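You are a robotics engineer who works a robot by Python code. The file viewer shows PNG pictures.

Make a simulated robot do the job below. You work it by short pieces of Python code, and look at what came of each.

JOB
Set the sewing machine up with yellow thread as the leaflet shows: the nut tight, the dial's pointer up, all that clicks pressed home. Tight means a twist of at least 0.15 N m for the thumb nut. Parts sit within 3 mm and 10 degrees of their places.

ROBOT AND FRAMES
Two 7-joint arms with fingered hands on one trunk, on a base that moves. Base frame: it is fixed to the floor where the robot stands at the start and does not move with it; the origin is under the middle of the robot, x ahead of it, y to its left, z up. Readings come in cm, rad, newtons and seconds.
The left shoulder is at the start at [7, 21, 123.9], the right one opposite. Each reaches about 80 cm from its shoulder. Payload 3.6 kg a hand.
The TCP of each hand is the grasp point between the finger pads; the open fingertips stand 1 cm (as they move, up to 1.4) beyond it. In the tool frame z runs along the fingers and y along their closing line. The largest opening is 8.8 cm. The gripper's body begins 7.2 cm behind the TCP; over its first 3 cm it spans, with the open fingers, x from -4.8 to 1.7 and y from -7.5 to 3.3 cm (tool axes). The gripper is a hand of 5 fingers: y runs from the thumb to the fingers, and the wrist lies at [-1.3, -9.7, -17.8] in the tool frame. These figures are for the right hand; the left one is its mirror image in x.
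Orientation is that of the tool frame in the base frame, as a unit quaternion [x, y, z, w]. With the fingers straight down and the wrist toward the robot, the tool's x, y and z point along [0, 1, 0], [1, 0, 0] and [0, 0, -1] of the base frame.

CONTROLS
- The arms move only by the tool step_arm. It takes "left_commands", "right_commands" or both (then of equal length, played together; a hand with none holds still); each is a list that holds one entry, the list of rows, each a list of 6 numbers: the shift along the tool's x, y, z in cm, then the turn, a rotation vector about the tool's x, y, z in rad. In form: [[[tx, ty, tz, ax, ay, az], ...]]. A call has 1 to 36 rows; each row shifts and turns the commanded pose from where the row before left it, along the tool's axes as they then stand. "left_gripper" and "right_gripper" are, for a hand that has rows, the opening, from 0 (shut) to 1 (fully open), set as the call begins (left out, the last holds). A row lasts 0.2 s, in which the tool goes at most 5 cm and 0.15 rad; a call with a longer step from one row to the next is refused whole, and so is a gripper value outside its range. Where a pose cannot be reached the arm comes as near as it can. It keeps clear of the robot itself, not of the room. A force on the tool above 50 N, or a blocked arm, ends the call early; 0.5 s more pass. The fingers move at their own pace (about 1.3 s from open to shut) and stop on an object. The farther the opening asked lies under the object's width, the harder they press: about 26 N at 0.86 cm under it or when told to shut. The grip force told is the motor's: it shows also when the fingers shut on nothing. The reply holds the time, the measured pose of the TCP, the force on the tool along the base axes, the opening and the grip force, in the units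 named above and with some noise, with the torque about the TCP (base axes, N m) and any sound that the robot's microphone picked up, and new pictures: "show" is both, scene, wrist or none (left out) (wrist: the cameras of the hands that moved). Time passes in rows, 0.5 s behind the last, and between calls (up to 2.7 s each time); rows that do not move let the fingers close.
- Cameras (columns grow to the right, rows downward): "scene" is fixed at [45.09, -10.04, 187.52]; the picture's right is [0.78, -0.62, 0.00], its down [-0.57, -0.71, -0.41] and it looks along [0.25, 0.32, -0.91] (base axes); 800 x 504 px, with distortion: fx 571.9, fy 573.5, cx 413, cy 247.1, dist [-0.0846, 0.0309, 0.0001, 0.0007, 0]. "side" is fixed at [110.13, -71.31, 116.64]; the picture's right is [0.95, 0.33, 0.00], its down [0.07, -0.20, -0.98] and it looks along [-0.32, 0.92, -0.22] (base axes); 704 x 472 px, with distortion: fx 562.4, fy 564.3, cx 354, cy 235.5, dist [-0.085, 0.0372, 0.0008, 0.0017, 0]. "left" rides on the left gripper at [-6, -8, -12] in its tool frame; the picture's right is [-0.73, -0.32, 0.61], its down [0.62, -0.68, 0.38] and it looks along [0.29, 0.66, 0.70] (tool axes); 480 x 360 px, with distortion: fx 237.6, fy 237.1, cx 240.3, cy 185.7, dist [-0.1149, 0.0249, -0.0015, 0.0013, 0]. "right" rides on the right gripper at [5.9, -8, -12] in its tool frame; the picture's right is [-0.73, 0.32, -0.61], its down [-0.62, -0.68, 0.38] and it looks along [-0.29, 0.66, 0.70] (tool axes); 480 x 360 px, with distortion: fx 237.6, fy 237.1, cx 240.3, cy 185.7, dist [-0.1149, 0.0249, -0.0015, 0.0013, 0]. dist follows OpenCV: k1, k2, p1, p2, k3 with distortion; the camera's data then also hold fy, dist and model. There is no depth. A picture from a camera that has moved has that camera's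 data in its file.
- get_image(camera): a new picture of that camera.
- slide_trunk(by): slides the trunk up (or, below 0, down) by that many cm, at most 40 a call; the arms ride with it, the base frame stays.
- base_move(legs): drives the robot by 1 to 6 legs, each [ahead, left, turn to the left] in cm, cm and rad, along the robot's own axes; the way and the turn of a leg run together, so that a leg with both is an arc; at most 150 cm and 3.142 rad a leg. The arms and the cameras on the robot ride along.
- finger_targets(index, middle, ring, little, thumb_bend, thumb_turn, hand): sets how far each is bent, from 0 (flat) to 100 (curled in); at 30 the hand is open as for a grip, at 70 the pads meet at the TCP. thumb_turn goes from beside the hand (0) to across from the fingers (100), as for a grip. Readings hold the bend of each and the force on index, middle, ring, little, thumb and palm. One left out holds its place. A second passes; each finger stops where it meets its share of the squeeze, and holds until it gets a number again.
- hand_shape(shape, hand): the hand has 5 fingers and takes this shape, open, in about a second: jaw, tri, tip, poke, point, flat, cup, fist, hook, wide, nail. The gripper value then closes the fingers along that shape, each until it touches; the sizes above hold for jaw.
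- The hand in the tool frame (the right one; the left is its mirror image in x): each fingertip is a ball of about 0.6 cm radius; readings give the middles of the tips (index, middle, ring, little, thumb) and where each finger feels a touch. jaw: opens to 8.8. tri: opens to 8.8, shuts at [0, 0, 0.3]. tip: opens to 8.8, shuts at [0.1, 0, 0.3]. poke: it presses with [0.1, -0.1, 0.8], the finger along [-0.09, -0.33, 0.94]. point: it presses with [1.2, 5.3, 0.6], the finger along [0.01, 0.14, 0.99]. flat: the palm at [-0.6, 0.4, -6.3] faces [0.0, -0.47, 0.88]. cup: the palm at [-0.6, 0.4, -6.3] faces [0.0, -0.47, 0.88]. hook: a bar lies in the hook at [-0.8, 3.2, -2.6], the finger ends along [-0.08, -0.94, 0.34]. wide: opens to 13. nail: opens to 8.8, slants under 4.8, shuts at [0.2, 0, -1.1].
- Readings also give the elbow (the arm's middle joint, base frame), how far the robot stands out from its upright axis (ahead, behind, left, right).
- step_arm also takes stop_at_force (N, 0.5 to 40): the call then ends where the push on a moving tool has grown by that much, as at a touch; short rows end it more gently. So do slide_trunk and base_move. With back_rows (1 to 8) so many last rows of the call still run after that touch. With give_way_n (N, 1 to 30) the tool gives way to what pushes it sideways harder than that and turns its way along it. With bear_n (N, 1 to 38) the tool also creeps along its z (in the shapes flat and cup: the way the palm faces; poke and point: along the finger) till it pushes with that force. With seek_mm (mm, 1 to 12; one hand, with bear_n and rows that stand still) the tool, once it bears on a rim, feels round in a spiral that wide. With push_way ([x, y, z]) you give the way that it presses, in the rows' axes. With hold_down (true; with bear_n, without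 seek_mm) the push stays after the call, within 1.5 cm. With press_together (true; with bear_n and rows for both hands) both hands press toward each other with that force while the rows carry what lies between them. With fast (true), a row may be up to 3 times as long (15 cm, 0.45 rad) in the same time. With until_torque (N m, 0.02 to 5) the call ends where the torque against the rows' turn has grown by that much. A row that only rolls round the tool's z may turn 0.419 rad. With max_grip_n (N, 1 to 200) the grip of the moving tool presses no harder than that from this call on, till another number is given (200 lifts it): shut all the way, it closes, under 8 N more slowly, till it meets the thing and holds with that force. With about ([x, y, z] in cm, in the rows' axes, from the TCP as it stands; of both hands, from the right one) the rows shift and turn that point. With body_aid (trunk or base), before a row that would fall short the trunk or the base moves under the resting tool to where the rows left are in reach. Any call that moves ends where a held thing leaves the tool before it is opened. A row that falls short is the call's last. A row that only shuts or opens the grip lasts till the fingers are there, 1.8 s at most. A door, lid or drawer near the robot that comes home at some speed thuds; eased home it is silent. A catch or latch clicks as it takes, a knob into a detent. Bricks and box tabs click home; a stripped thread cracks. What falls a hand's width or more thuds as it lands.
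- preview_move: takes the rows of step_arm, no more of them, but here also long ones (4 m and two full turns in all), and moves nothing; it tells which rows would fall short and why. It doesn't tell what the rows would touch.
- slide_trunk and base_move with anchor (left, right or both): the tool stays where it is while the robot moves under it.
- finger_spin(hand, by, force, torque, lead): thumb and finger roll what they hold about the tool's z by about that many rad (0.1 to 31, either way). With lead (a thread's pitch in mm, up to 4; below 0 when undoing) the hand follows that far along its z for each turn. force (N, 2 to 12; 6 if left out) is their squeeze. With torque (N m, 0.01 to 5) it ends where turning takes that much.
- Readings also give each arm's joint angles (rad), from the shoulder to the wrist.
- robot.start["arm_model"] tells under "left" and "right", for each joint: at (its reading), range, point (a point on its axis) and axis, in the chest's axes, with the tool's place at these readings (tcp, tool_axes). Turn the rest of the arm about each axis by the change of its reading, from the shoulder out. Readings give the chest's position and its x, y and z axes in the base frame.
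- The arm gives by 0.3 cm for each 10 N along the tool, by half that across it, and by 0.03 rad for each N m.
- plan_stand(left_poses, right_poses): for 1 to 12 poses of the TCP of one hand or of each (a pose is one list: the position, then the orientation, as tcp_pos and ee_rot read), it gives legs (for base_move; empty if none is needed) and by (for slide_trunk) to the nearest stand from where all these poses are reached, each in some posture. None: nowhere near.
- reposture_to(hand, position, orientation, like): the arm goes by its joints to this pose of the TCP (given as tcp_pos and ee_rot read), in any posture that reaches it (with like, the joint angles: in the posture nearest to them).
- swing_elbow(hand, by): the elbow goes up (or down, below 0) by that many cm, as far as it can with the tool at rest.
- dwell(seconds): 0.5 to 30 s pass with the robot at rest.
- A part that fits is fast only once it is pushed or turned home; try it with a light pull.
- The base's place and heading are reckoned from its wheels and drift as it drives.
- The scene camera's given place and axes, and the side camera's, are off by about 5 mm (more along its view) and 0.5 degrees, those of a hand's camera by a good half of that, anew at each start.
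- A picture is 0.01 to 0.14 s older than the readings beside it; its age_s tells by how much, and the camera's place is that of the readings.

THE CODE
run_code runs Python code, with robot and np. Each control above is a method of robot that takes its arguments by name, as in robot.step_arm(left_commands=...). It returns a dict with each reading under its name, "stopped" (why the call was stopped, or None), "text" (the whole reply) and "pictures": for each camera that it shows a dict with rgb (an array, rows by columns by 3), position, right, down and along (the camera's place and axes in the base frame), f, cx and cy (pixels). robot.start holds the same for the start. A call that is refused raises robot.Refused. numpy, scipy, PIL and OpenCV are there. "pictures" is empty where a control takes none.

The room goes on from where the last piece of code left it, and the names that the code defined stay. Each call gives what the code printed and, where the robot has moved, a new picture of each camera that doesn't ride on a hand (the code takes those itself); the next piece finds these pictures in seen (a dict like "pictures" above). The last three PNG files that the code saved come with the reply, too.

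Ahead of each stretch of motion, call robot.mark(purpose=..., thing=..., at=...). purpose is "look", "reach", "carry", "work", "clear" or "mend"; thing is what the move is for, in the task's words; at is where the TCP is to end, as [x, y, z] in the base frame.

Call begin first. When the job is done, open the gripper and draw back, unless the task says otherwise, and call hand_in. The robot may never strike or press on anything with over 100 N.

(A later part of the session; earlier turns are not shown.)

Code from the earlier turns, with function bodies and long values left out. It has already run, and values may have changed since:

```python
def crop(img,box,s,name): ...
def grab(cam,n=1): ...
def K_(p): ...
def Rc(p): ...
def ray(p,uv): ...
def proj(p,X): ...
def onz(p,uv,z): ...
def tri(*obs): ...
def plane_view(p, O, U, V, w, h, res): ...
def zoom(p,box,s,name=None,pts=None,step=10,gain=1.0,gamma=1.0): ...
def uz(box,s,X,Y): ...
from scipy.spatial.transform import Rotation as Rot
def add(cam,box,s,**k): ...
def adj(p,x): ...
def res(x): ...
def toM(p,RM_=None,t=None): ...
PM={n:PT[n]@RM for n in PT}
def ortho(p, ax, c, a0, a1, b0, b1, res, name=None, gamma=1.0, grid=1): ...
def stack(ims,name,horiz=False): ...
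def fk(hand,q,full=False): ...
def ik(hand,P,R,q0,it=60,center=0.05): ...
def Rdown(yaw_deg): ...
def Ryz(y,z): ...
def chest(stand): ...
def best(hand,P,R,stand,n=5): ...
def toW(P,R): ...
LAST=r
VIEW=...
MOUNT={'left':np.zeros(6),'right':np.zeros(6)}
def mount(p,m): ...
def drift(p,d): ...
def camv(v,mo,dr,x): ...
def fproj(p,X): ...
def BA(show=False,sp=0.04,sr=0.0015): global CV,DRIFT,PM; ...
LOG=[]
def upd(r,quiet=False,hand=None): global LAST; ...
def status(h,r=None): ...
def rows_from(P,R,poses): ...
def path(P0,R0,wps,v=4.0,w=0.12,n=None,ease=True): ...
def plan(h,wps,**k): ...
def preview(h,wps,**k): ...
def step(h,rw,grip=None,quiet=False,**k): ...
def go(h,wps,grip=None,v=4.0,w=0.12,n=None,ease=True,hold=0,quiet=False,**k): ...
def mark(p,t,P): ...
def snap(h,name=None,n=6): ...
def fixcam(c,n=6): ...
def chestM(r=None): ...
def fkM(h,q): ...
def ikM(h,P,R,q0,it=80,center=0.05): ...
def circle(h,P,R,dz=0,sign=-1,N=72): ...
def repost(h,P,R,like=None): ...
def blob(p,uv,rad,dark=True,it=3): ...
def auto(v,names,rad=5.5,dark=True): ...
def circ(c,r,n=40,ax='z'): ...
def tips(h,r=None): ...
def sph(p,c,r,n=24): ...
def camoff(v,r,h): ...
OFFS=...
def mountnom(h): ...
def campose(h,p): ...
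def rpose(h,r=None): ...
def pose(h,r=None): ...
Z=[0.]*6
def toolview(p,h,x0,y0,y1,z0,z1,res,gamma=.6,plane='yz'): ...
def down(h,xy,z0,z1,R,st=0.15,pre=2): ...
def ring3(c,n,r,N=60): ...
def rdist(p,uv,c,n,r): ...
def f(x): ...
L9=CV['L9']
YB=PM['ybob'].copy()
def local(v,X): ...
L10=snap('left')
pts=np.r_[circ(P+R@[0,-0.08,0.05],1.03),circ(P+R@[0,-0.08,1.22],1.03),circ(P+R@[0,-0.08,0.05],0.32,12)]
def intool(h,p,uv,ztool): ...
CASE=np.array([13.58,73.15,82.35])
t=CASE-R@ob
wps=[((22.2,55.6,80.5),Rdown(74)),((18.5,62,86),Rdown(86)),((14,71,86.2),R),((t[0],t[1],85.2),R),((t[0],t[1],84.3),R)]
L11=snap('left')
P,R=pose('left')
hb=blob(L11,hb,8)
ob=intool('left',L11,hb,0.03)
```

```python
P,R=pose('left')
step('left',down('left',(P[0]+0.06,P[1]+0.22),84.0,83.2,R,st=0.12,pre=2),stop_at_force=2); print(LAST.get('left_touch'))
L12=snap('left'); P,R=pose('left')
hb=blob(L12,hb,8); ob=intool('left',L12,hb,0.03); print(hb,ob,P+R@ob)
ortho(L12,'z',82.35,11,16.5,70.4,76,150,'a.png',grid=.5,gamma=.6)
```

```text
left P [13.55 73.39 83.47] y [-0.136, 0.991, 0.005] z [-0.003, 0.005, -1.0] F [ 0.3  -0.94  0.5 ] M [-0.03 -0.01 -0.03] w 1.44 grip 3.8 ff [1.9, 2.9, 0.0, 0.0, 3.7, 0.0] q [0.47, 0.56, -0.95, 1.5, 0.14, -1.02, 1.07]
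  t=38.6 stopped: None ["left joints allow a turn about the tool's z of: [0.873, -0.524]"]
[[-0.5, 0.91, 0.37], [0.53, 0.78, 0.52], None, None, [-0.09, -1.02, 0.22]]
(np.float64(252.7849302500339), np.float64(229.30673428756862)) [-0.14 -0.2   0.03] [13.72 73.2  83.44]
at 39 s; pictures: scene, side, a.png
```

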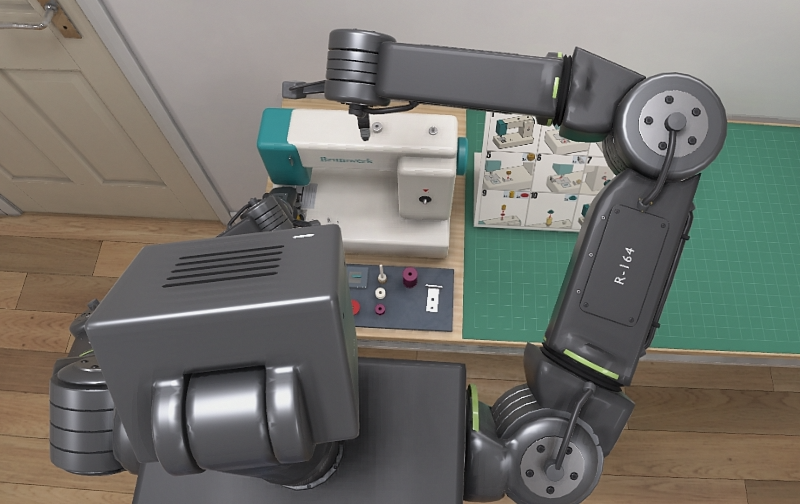

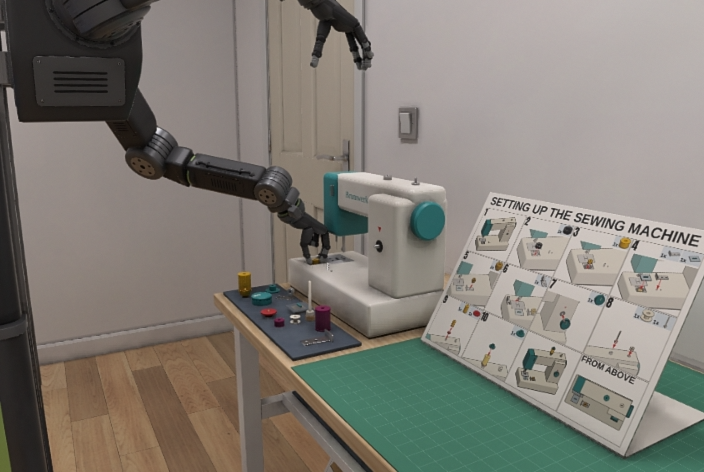

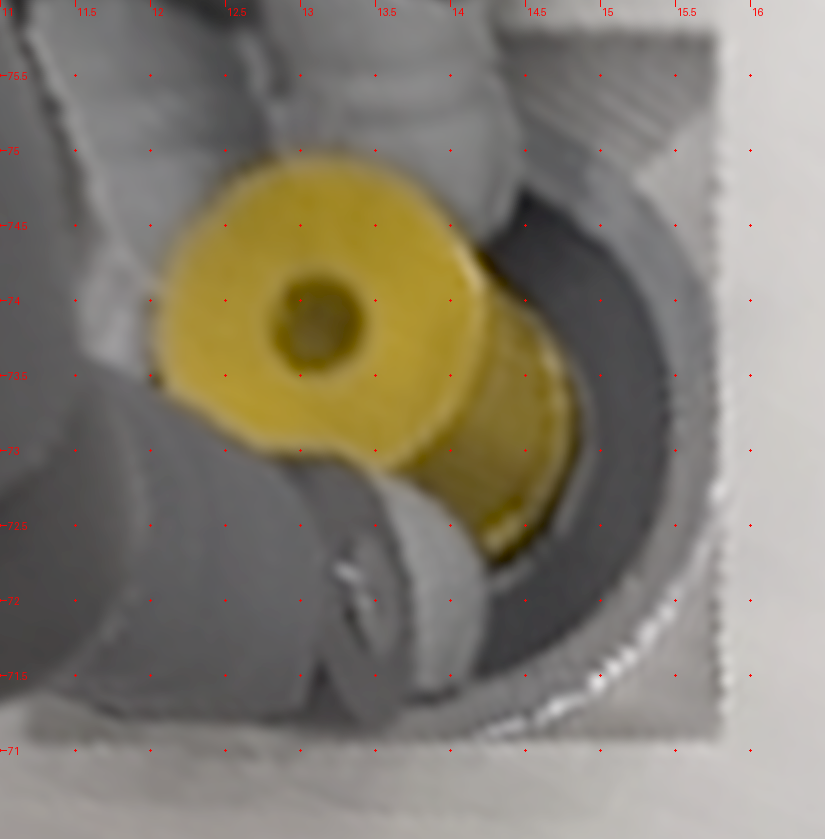

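```python
EST={}   # hand -> (P,R,variance): dead reckoning fused with both noisy pose readings
def measure(h):
    p=toM(robot.get_image(camera=h)['pictures'][h]); P1,R1=rpose(h)
    OFFS[h].append(((p['position']-P1)@R1,Rot.from_matrix(Rc(p)@R1).as_rotvec().tolist()))
    P2,R2=campose(h,p)
    return (P1+P2)/2,Rot.from_matrix([R1,R2]).mean().as_matrix()
def fuse(h,pred=None,var=1e3):
    Pm,Rm=measure(h)
    if pred is None: EST[h]=(Pm,Rm,0.0036); return
    k=var/(var+0.0036); P=pred[0]+k*(Pm-pred[0]); R=Rot.from_rotvec(max(k,.5)*Rot.from_matrix(Rm@pred[1].T).as_rotvec()).as_matrix()@pred[1]
    EST[h]=(P,R,var*(1-k)); return Pm-pred[0]
def pose(h,r=None):
    if r is not None and r is not LAST: return rpose(h,r)
    if h not in EST: fuse(h)
    return EST[h][0],EST[h][1]
DIRTY={'left':False,'right':False}
def step(h,rw,grip=None,quiet=False,**k):
    a={h+'_commands':[rw]}
    if grip is not None: a[h+'_gripper']=float(grip)
    P,R=pose(h); var=EST[h][2]; L=0
    for x in rw:
        P=P+R@np.array(x[:3]); R=R@Rot.from_rotvec(x[3:]).as_matrix(); L+=np.linalg.norm(x[:3])+15*np.linalg.norm(x[3:])
    r=robot.step_arm(**a,**k); upd(r,True)
    soft=any(kk in k for kk in ('bear_n','give_way_n','about','body_aid')) or r['stopped'] is not None
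    e=fuse(h,(P,R),1e3 if soft or DIRTY[h] else var+(0.02+0.005*L)**2); DIRTY[h]='bear_n' in k
    if not quiet:
        status(h); report(r); print('  meas-pred',e)
    return r
def report(r):
    ex=[l for l in r['text'].split('\n') if not l.startswith(('left_','right_','clock','trunk travel','robot x','stands out','chest','left joints','right joints','stopped'))]
    print('  t=%.1f'%r['clock'],'stopped:',r['stopped'],ex)
def upd(r,quiet=False,hand=None):
    global LAST
    LAST=r; LOG.append({k:v for k,v in r.items() if k!='pictures'})
    if not quiet:
        for h in ([hand] if hand else ['left','right']): EST.pop(h,None); status(h)
        report(r)
    return r
def intool(h,p,uv,ztool):
    # tool frame from the camera itself, so pose noise drops out
    t,Rm=mountnom(h); q=dict(p); q['position']=t; q['right'],q['down'],q['along']=Rm; q=mount(q,MOUNT[h])
    d=ray(q,uv); return q['position']+d*(ztool-q['position'][2])/d[2]
def toolcam(h,p):
    t,Rm=mountnom(h); q=dict(p); q['position']=t; q['right'],q['down'],q['along']=Rm; return mount(q,MOUNT[h])
P,R=pose('left')
go('left',[(P+[-0.05,0,0],None)],n=1,grip=0.3,hold=1)
L13=snap('left'); ortho(L13,'z',82.35,11,16.5,70.4,76,150,'a.png',grid=.5,gamma=.6)
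```

```text
left P [13.48 73.42 83.53] y [-0.136, 0.991, 0.005] z [-0.002, 0.005, -1.0] F [ 0.67 -1.81  3.8 ] M [-0.03 -0.01  0.01] w 2.73 grip 0.1 ff [4.2, 3.1, 0.0, 0.1, 5.5, 0.1] q [0.47, 0.56, -0.95, 1.51, 0.15, -1.02, 1.07]
  t=40.5 stopped: None []
  meas-pred [0.07 0.05 0.07]
at 41 s; pictures: scene, side, a.png
```

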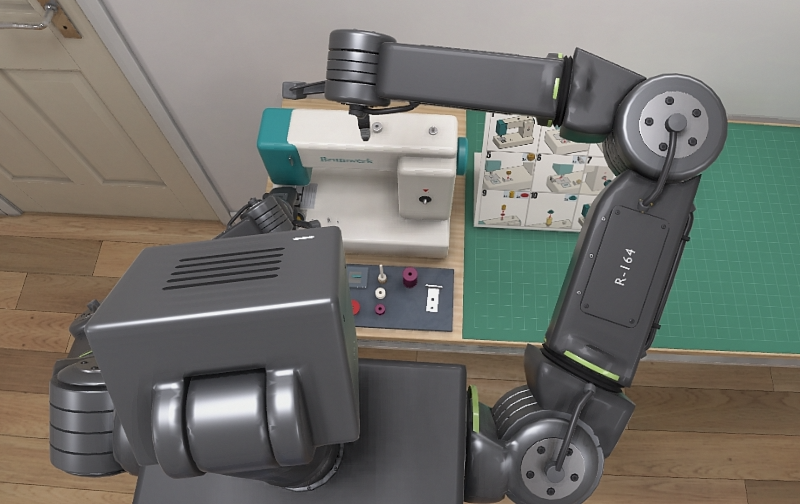

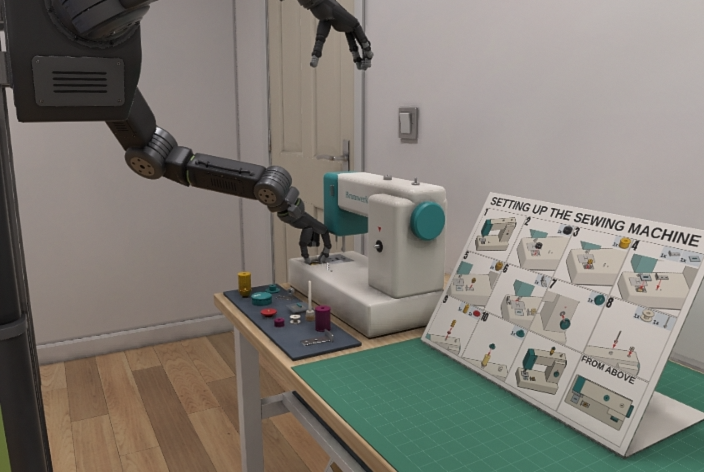

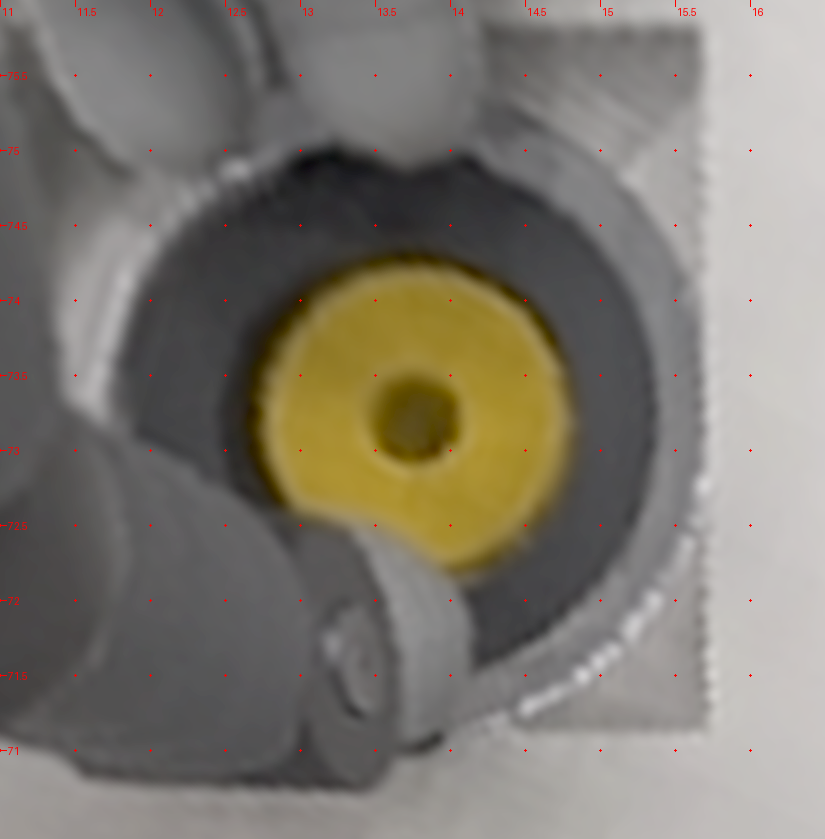

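```python
COV=np.mean([PM[k] for k in('cFL','cFR','cBL','cBR')],0); print(COV,PM['rib'])
mark('reach','bobbin cover',(COV[0],COV[1],77.3))
wps=[((13.6,73.1,85.3),Rdown(97)),((16.5,69,86.5),Rdown(94)),((26,62.6,85),Rdown(90.5))]
go('left',wps,v=3.2)
upd(robot.hand_shape(shape='nail',hand='left'),True); print(LAST['left_fingertips'],LAST['left_bend'])
go('left',[((COV[0],COV[1],79.6),Rdown(90.5))],grip=0.17,v=2.0,hold=1); print(LAST['left_fingertips'],LAST['left_bend'])
L14=snap('left','L14')
zoom(L14,(0,0,480,360),3,'a.png',pts=fproj(L14,np.array(list(PM.values()))),step=20,gamma=.8)
toolview(fixcam('side'),'left',0,-10,8,-14,4,50).save('b.png')
```

```text
[27.02 63.24 77.56] [27.02 63.28 77.99]
left P [25.98 62.54 84.89] y [-0.01, 1.0, -0.003] z [-0.004, -0.003, -1.0] F [ 1.01 -0.84  0.4 ] M [ 0.01 -0.01 -0.02] w 2.67 grip 0.0 ff [0.0, 0.0, 0.0, 0.0, 0.0, 0.0] q [0.33, 0.44, -1.08, 1.82, -0.09, -1.3, 1.16]
  t=42.8 stopped: None []
  meas-pred [-0.02 -0.08 -0.13]
[[-0.06, 4.59, 0.28], [0.67, -0.38, -3.72], [2.16, -0.6, -4.67], [3.09, -0.72, -5.25], [0.03, -4.81, 0.32]] [32.0, 91.0, 95.0, 96.0, 34.0, 97.0]
left P [27.05 63.22 79.6 ] y [-0.01, 1.0, -0.002] z [-0.002, -0.002, -1.0] F [-0.09 -0.35 -0.4 ] M [ 0.01  0.01 -0.01] w 1.62 grip 0.2 ff [0.1, 0.0, 0.0, 0.1, 0.0, 0.1] q [0.33, 0.37, -1.12, 1.6, -0.15, -1.15, 1.22]
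  t=45.7 stopped: None []
  meas-pred [ 0.05 -0.04 -0.  ]
[[-0.18, 1.23, -1.12], [0.66, -0.43, -3.99], [2.1, -0.59, -4.62], [3.01, -0.7, -5.26], [-0.17, -1.43, -1.18]] [73.0, 93.0, 95.0, 96.0, 50.0, 100.0]
at 46 s; pictures: scene, side, a.png, b.png
```

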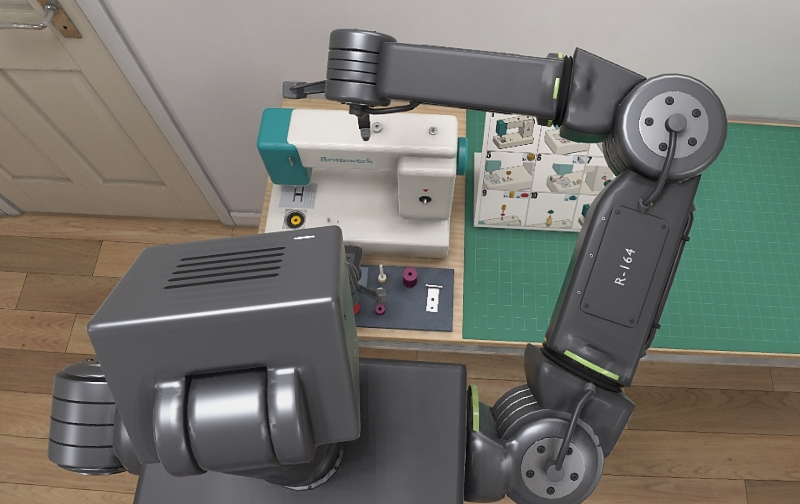

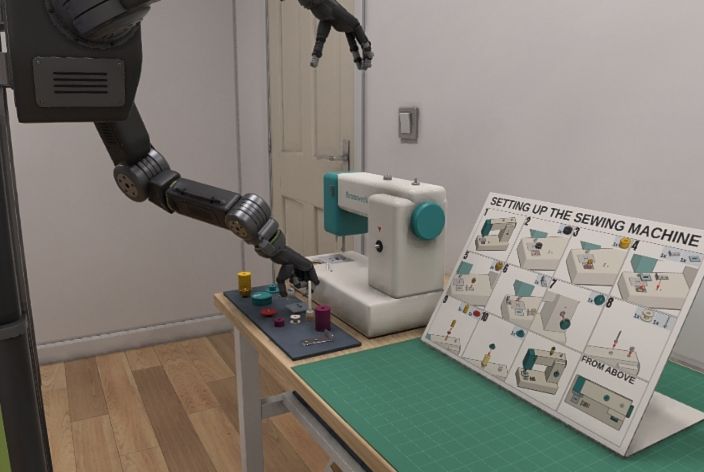

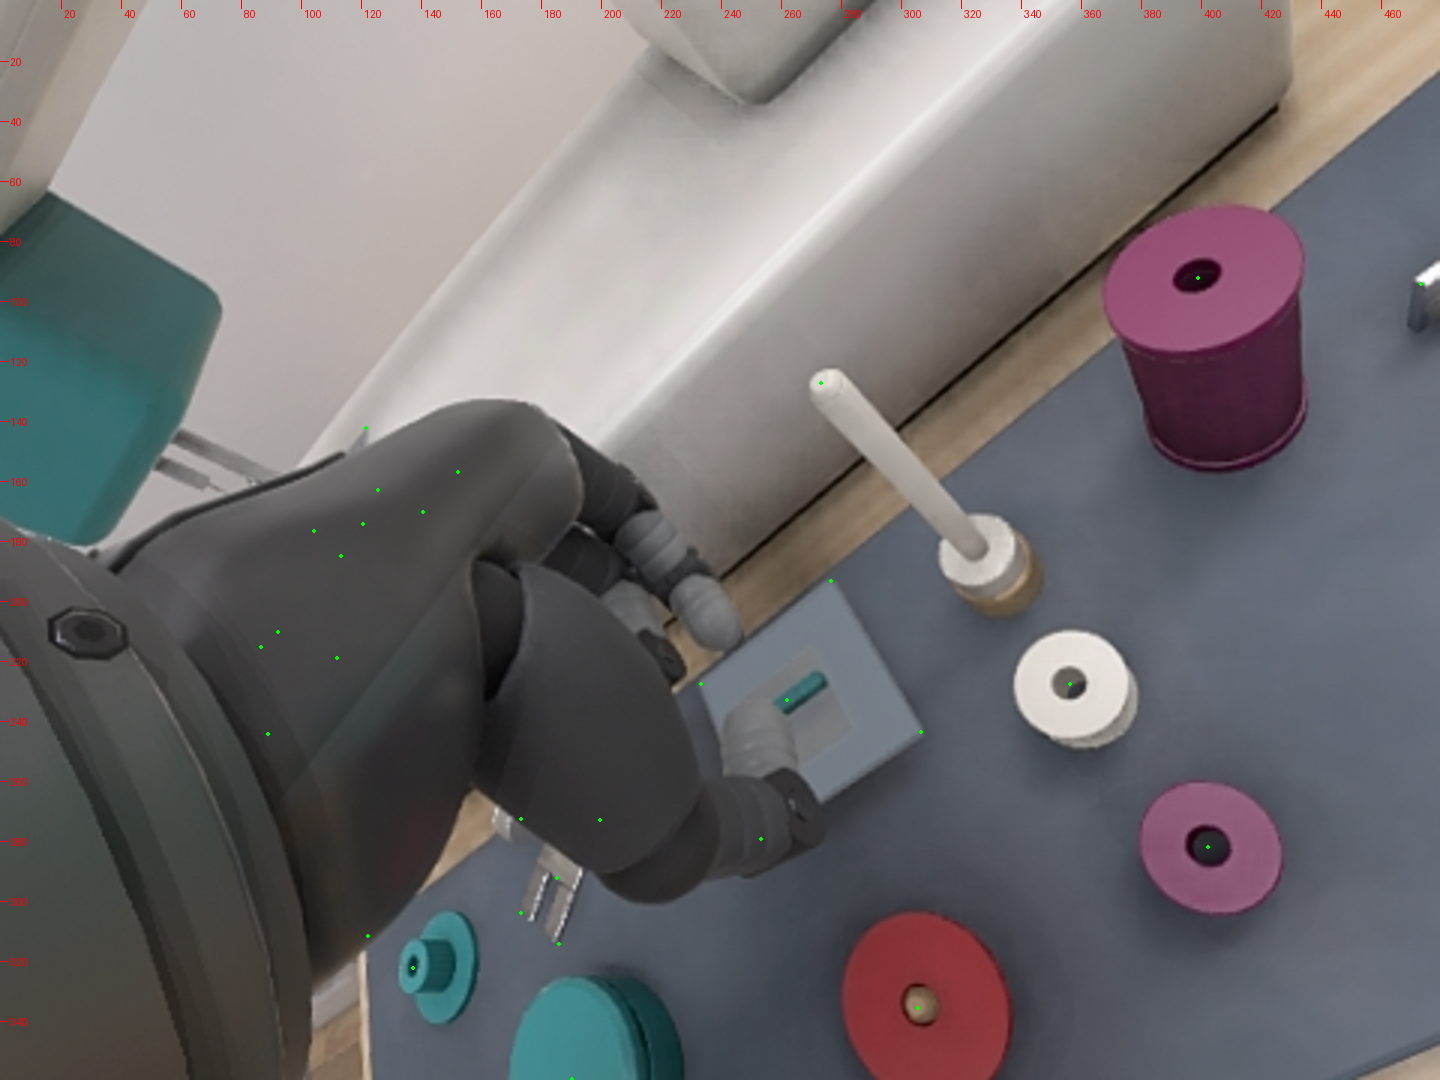

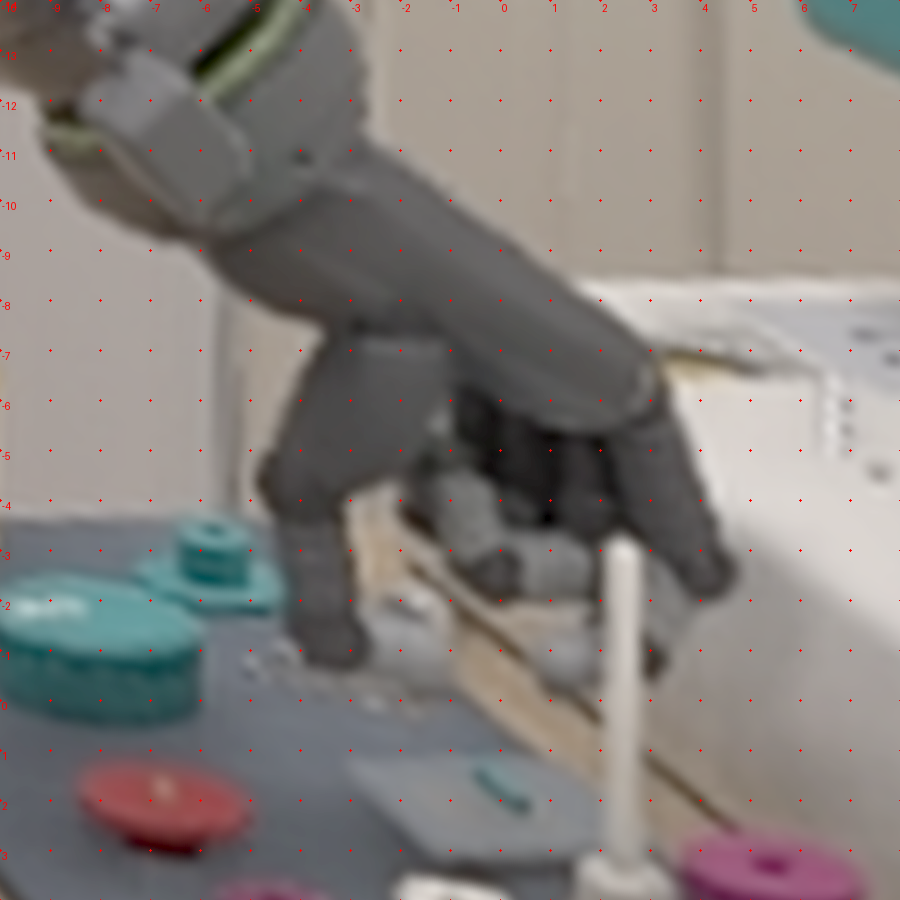

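```python
auto('L14',['pspool','wbob','pbob'],10.5); auto('L14',['cap'],4.2)
BA(sp=0.07,sr=0.0025); L14=CV['L14']
def box3(c,hx,hy,z0,z1,ang=0.45,n=10):
    Rz=Rot.from_euler('z',ang,degrees=True).as_matrix(); t=np.linspace(-1,1,n); o=[]
    for z in (z0,z1):
        for a in t: o+=[(a*hx,hy,z),(a*hx,-hy,z),(hx,a*hy,z),(-hx,a*hy,z)]
    return np.array(o)@Rz.T+[c[0],c[1],0]
COV=np.mean([PM[k] for k in('cFL','cFR','cBL','cBR')],0); print(COV,PM['rib'])
pts=np.r_[box3(COV,2.2,2.2,77.35,77.62,n=14),box3(COV,1.0,.17,77.62,78.0,n=4)]
stack([zoom(L14,(225,185,315,280),9,pts=fproj(L14,pts)),zoom(CV['L3'],(145,265,200,340),11,pts=fproj(CV['L3'],pts))],'a.png',True)
zoom(CV['L9'],(210,112,280,182),14,'b.png',pts=fproj(CV['L9'],pts))
```

```text
pspool [-0.1 -0.7] wbob [ 0.  -0.3] pbob [-0.  -0.1] 
cap [ 0.  -0.6] 
cost 65.3 mountL [-0.21  0.15  0.3  -0.12  0.02  0.1 ] mountR [ 0.16  0.16  0.01 -0.01  0.2  -0.25] drift [-0.42 -0.35  0.01 -0.01  0.    0.4 ]
L14 [-0.   -0.01 -0.02 -0.01  0.02  0.04] rms 0.06 []
[27.02 63.24 77.56] [27.02 63.28 77.99]
at 46 s; pictures: a.png, b.png
```

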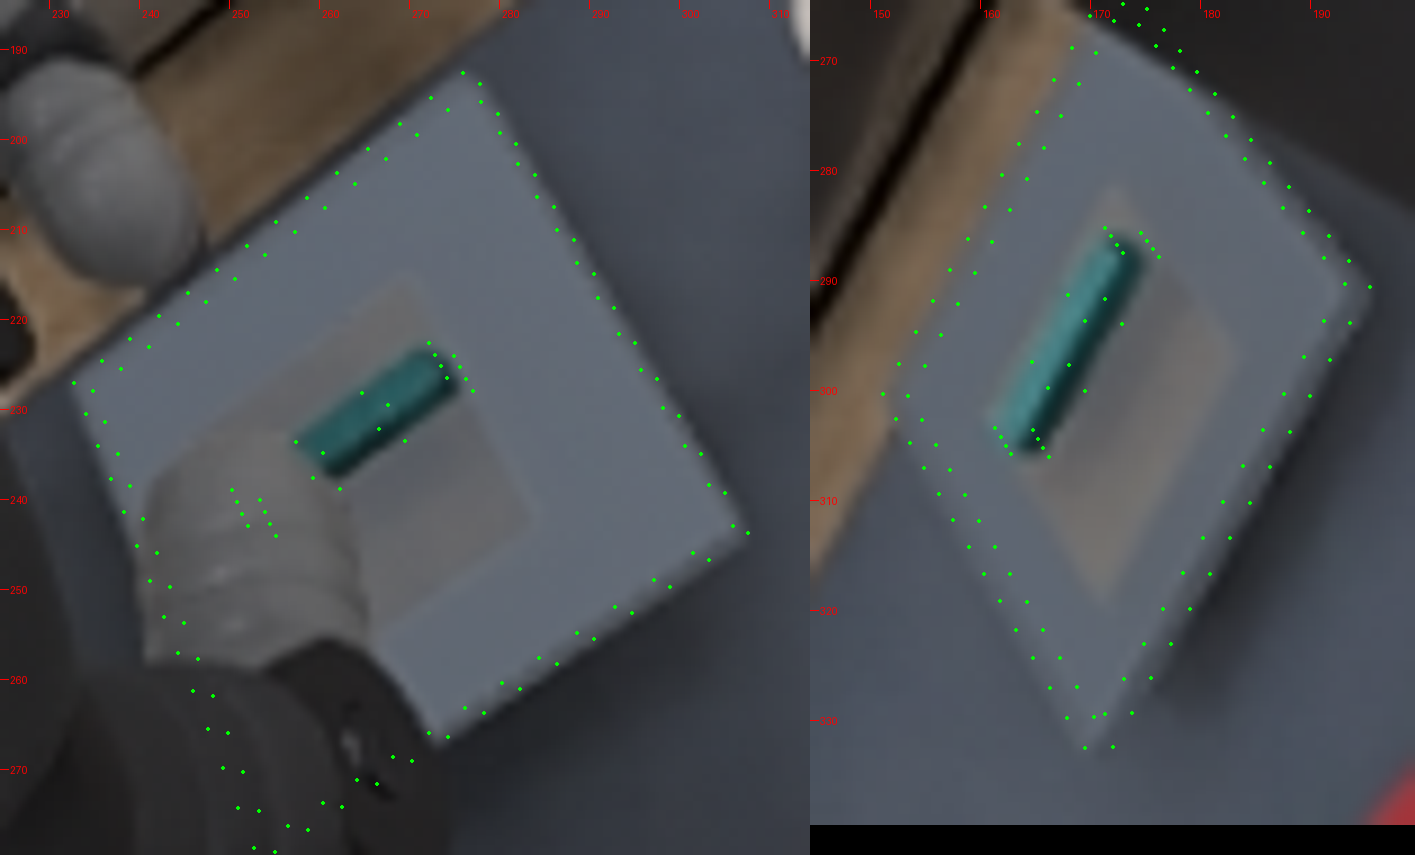

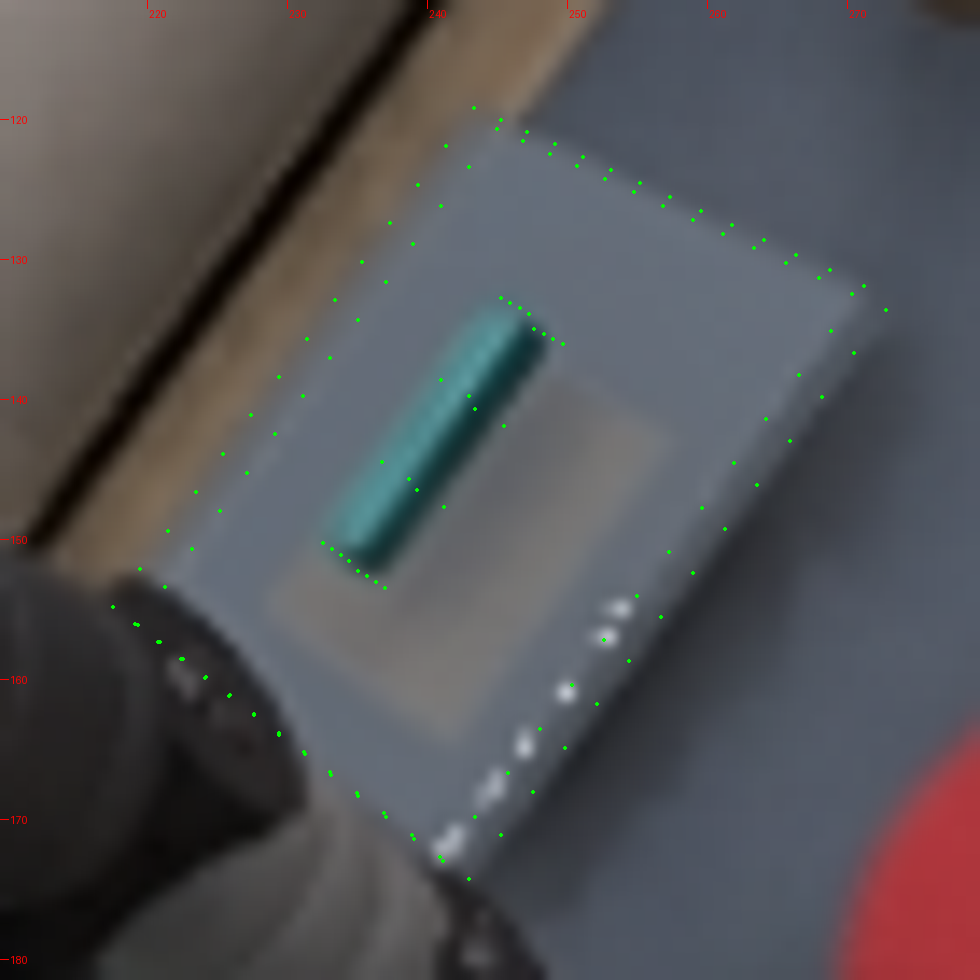

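```python
t=local('L14',np.r_[COV[:2]+[0,0.03],77.65]); R=Rdown(90.5); t=t-R@[-0.18,-0.1,0]; print(t)
go('left',[((t[0],t[1],77.75),R)],grip=0.13,v=1.2,stop_at_force=3); print(LAST['left_fingertips'])
step('left',[Z]*6,bear_n=3); print(LAST.get('left_touch'),LAST['left_fingertips'])
step('left',[Z]*5,grip=0,bear_n=3,max_grip_n=6); print(LAST.get('left_touch'),LAST['left_fingertips'])
L15=snap('left'); zoom(L15,(190,170,320,300),8,'a.png',gamma=.8)
zoom(fixcam('side'),(270,280,330,325),16,'b.png',gamma=.7)
```

```text
[26.85 63.38 77.67]
left P [26.86 63.4  77.7 ] y [-0.008, 1.0, -0.0] z [0.001, -0.0, -1.0] F [-0.05  0.36 -0.2 ] M [ 0.01 -0.01  0.03] w 1.09 grip 0.1 ff [0.1, 0.0, 0.0, 0.0, 0.0, 0.1] q [0.32, 0.35, -1.12, 1.52, -0.17, -1.08, 1.23]
  t=47.0 stopped: None []
  meas-pred [ 0.02  0.04 -0.12]
[[-0.29, 1.24, -1.03], [0.74, -0.31, -3.92], [2.1, -0.59, -4.62], [3.12, -0.68, -5.02], [-0.24, -1.24, -1.0]]
left P [26.96 63.46 77.42] y [-0.007, 1.0, 0.001] z [0.002, 0.001, -1.0] F [-0.34  0.23  2.1 ] M [ 0.01 -0.03 -0.01] w 1.21 grip 0.0 ff [1.7, 0.1, 0.0, 0.0, 0.7, 0.0] q [0.32, 0.35, -1.12, 1.5, -0.18, -1.06, 1.24]
  t=48.6 stopped: None []
  meas-pred [ 0.1   0.06 -0.28]
[[-0.6, 0.76, -0.51], None, None, None, [-0.01, -0.98, -0.59]] [[-0.13, 1.23, -1.1], [0.74, -0.31, -3.92], [2.1, -0.59, -4.62], [3.12, -0.68, -5.02], [-0.27, -1.11, -1.21]]
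left P [26.95 63.46 77.4 ] y [-0.007, 1.0, 0.0] z [0.002, 0.0, -1.0] F [ 0.6  -0.53  1.9 ] M [-0.01 -0.01 -0.04] w 0.17 grip 5.8 ff [6.3, 0.1, 0.0, 0.0, 5.0, 0.0] q [0.32, 0.35, -1.12, 1.5, -0.18, -1.06, 1.24]
  t=50.3 stopped: None []
  meas-pred [-0.01 -0.   -0.02]
[[-0.23, 0.3, -0.74], None, None, None, [-0.02, -0.4, -0.8]] [[-0.27, 0.53, -1.11], [0.71, -0.3, -4.6], [2.06, -0.65, -5.15], [3.19, -0.56, -5.73], [-0.19, -0.84, -1.22]]
at 50 s; pictures: scene, side, a.png, b.png
```

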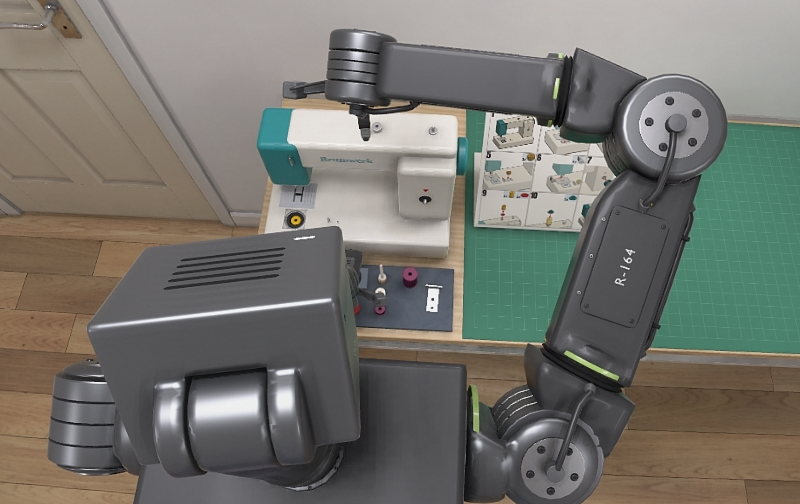

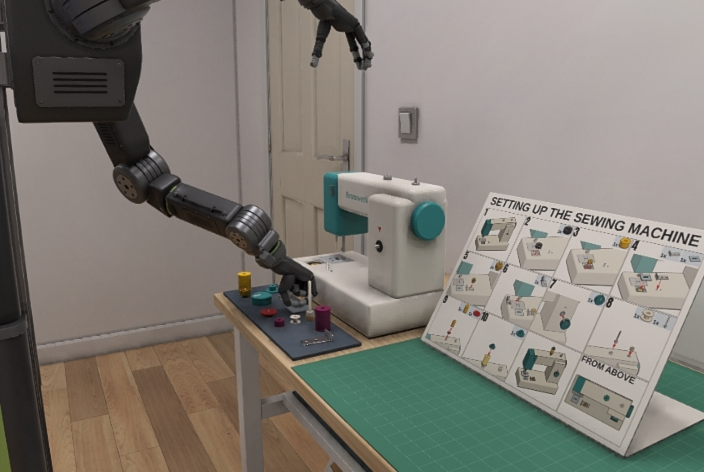

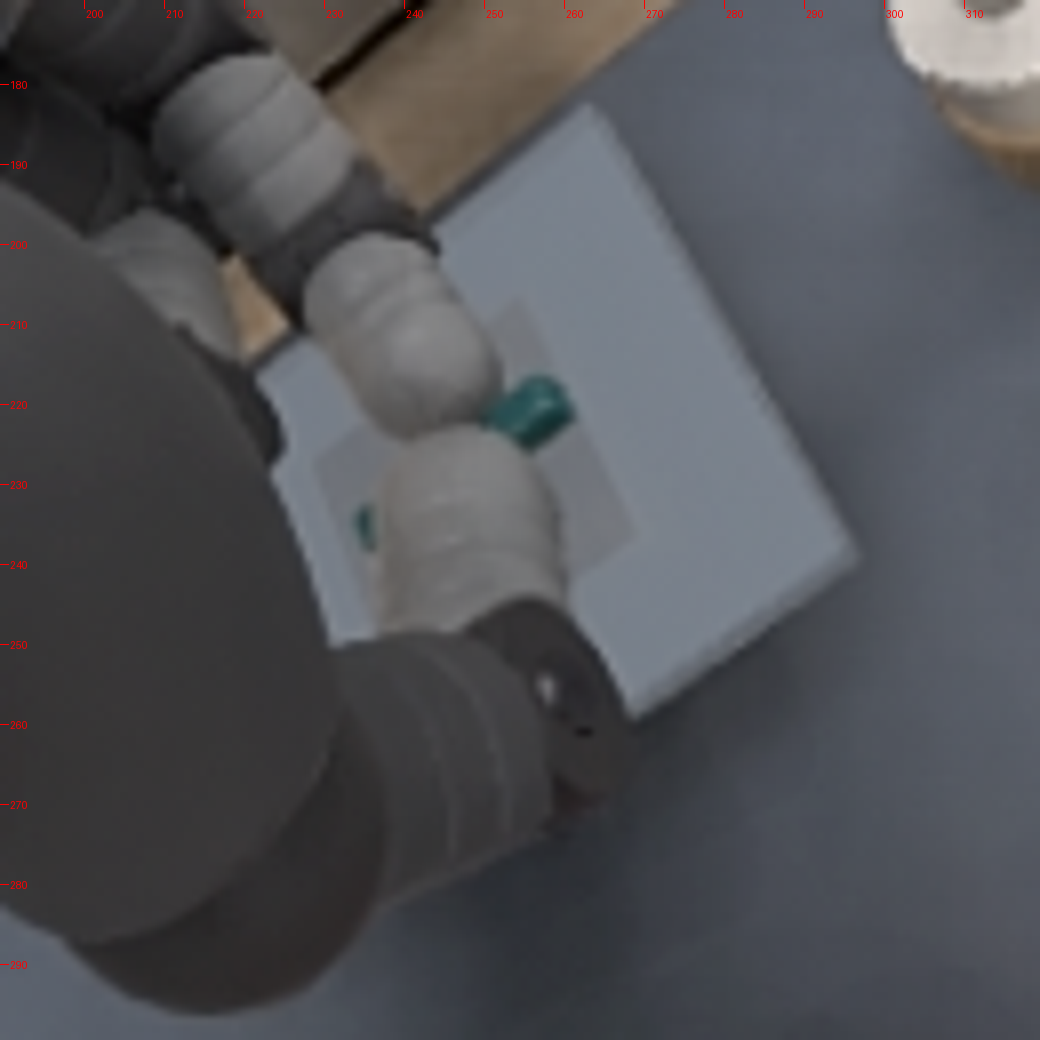

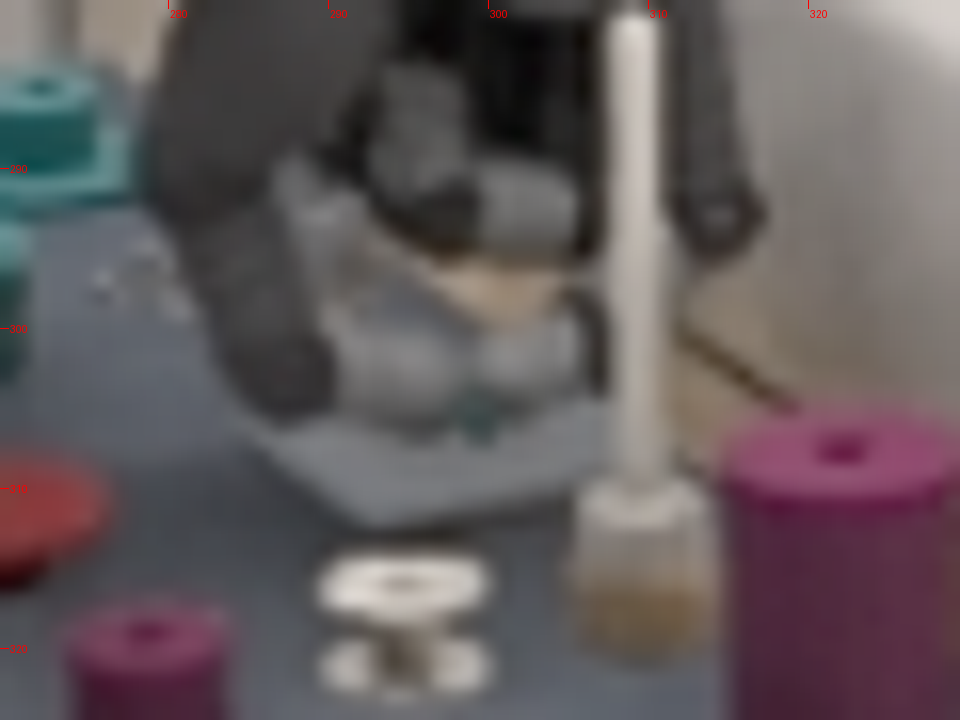

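```python
mark('carry','bobbin cover',(13.5,73.3,82.4))
step('left',[[0,0,-0.3,0,0,0],[0,0,-0.6,0,0,0],[0,0,-0.8,0,0,0],[0,0,-0.5,0,0,0]]); print(LAST.get('left_touch'),LAST['left_fingertips'])
L16=snap('left'); zoom(L16,(190,170,320,300),8,'a.png',gamma=.8)
zoom(fixcam('side'),(270,270,330,325),16,'b.png',gamma=.7)
```

```text
left P [26.86 63.41 79.47] y [-0.007, 1.0, -0.0] z [0.002, -0.0, -1.0] F [-0.91  0.13  0.  ] M [ 0.01 -0.01  0.01] w 0.1 grip 6.5 ff [4.3, 0.0, 0.0, 0.0, 4.3, 0.0] q [0.32, 0.37, -1.11, 1.59, -0.15, -1.13, 1.21]
  t=51.7 stopped: None []
  meas-pred [-0.08 -0.05 -0.13]
[[-0.12, 0.08, -0.66], None, None, None, [-0.08, -0.39, -0.69]] [[-0.27, 0.53, -1.11], [0.71, -0.15, -4.92], [2.14, -0.48, -5.5], [3.08, -0.43, -5.93], [-0.19, -0.84, -1.22]]
at 52 s; pictures: scene, side, a.png, b.png
```

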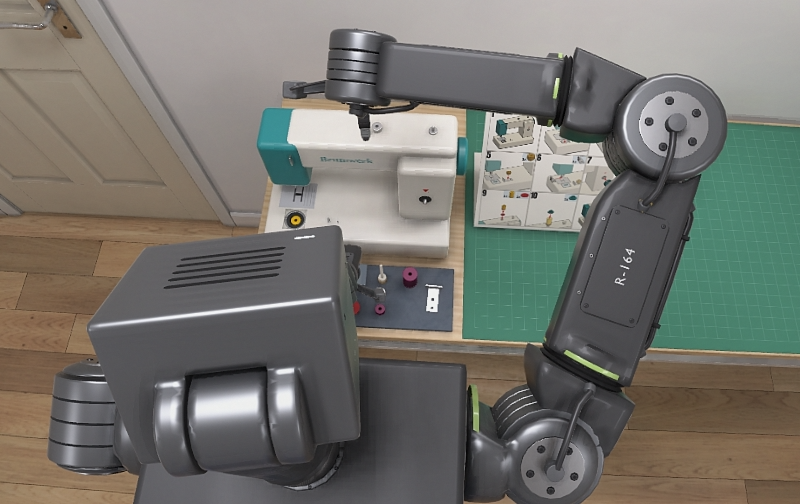

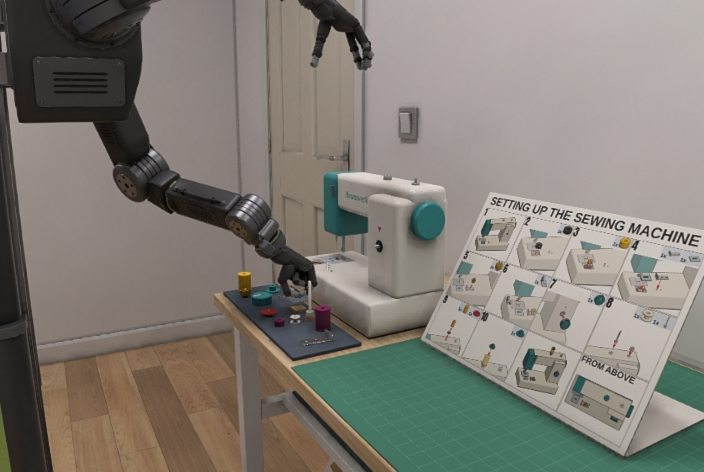

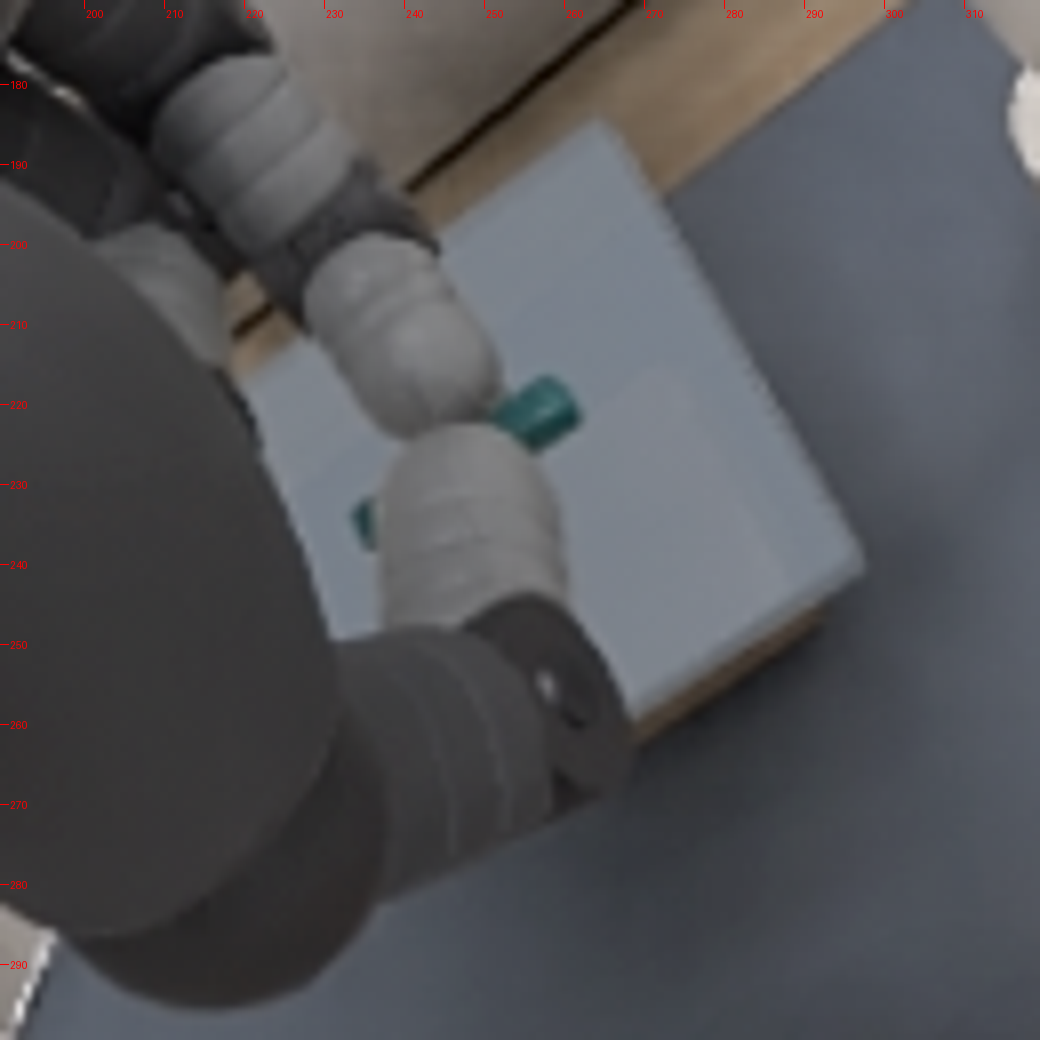

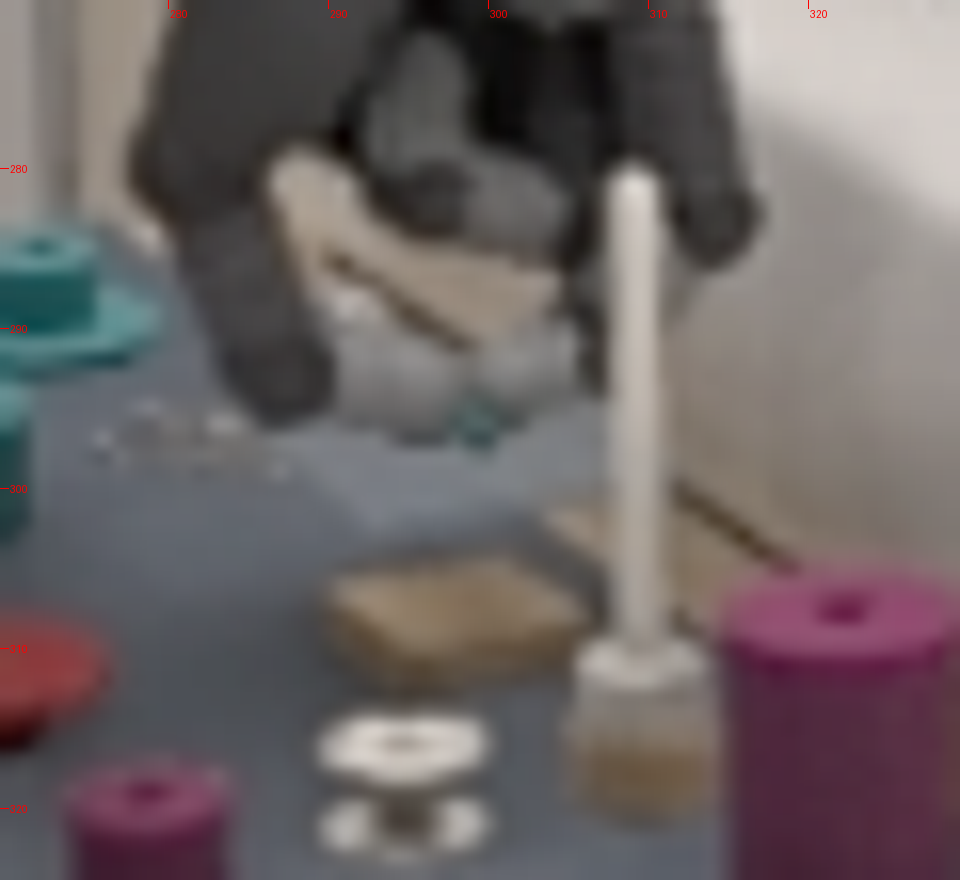

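```python
R=Rdown(90.5)
wps=[((26.3,63.0,82.5),R),((22,65.5,86),R),((15,71,85.6),R),((13.45,73.28,84.2),R),((13.45,73.28,83.5),R)]
go('left',wps,v=2.6); print(LAST.get('left_touch'))
L17=snap('left','L17',10); zoom(L17,(190,130,330,300),7,'a.png',gamma=1.2)
zoom(fixcam('side'),(290,225,350,275),16,'b.png',gamma=.9)
zoom(L17,(0,0,480,360),3,'c.png',pts=fproj(L17,np.array(list(PM.values()))),step=20)
```

```text
left P [13.46 73.28 83.52] y [-0.008, 1.0, -0.0] z [0.001, -0.0, -1.0] F [-0.44  0.95 -0.5 ] M [0.   0.   0.02] w 0.1 grip 5.9 ff [3.9, 0.1, 0.1, 0.0, 3.9, 0.1] q [0.48, 0.6, -0.97, 1.52, 0.23, -0.93, 0.94]
  t=55.2 stopped: None []
  meas-pred [0.01 0.01 0.02]
[[-0.04, 0.08, -0.61], None, None, None, [-0.03, -0.26, -0.73]]
at 55 s; pictures: scene, side, a.png, b.png, c.png
```

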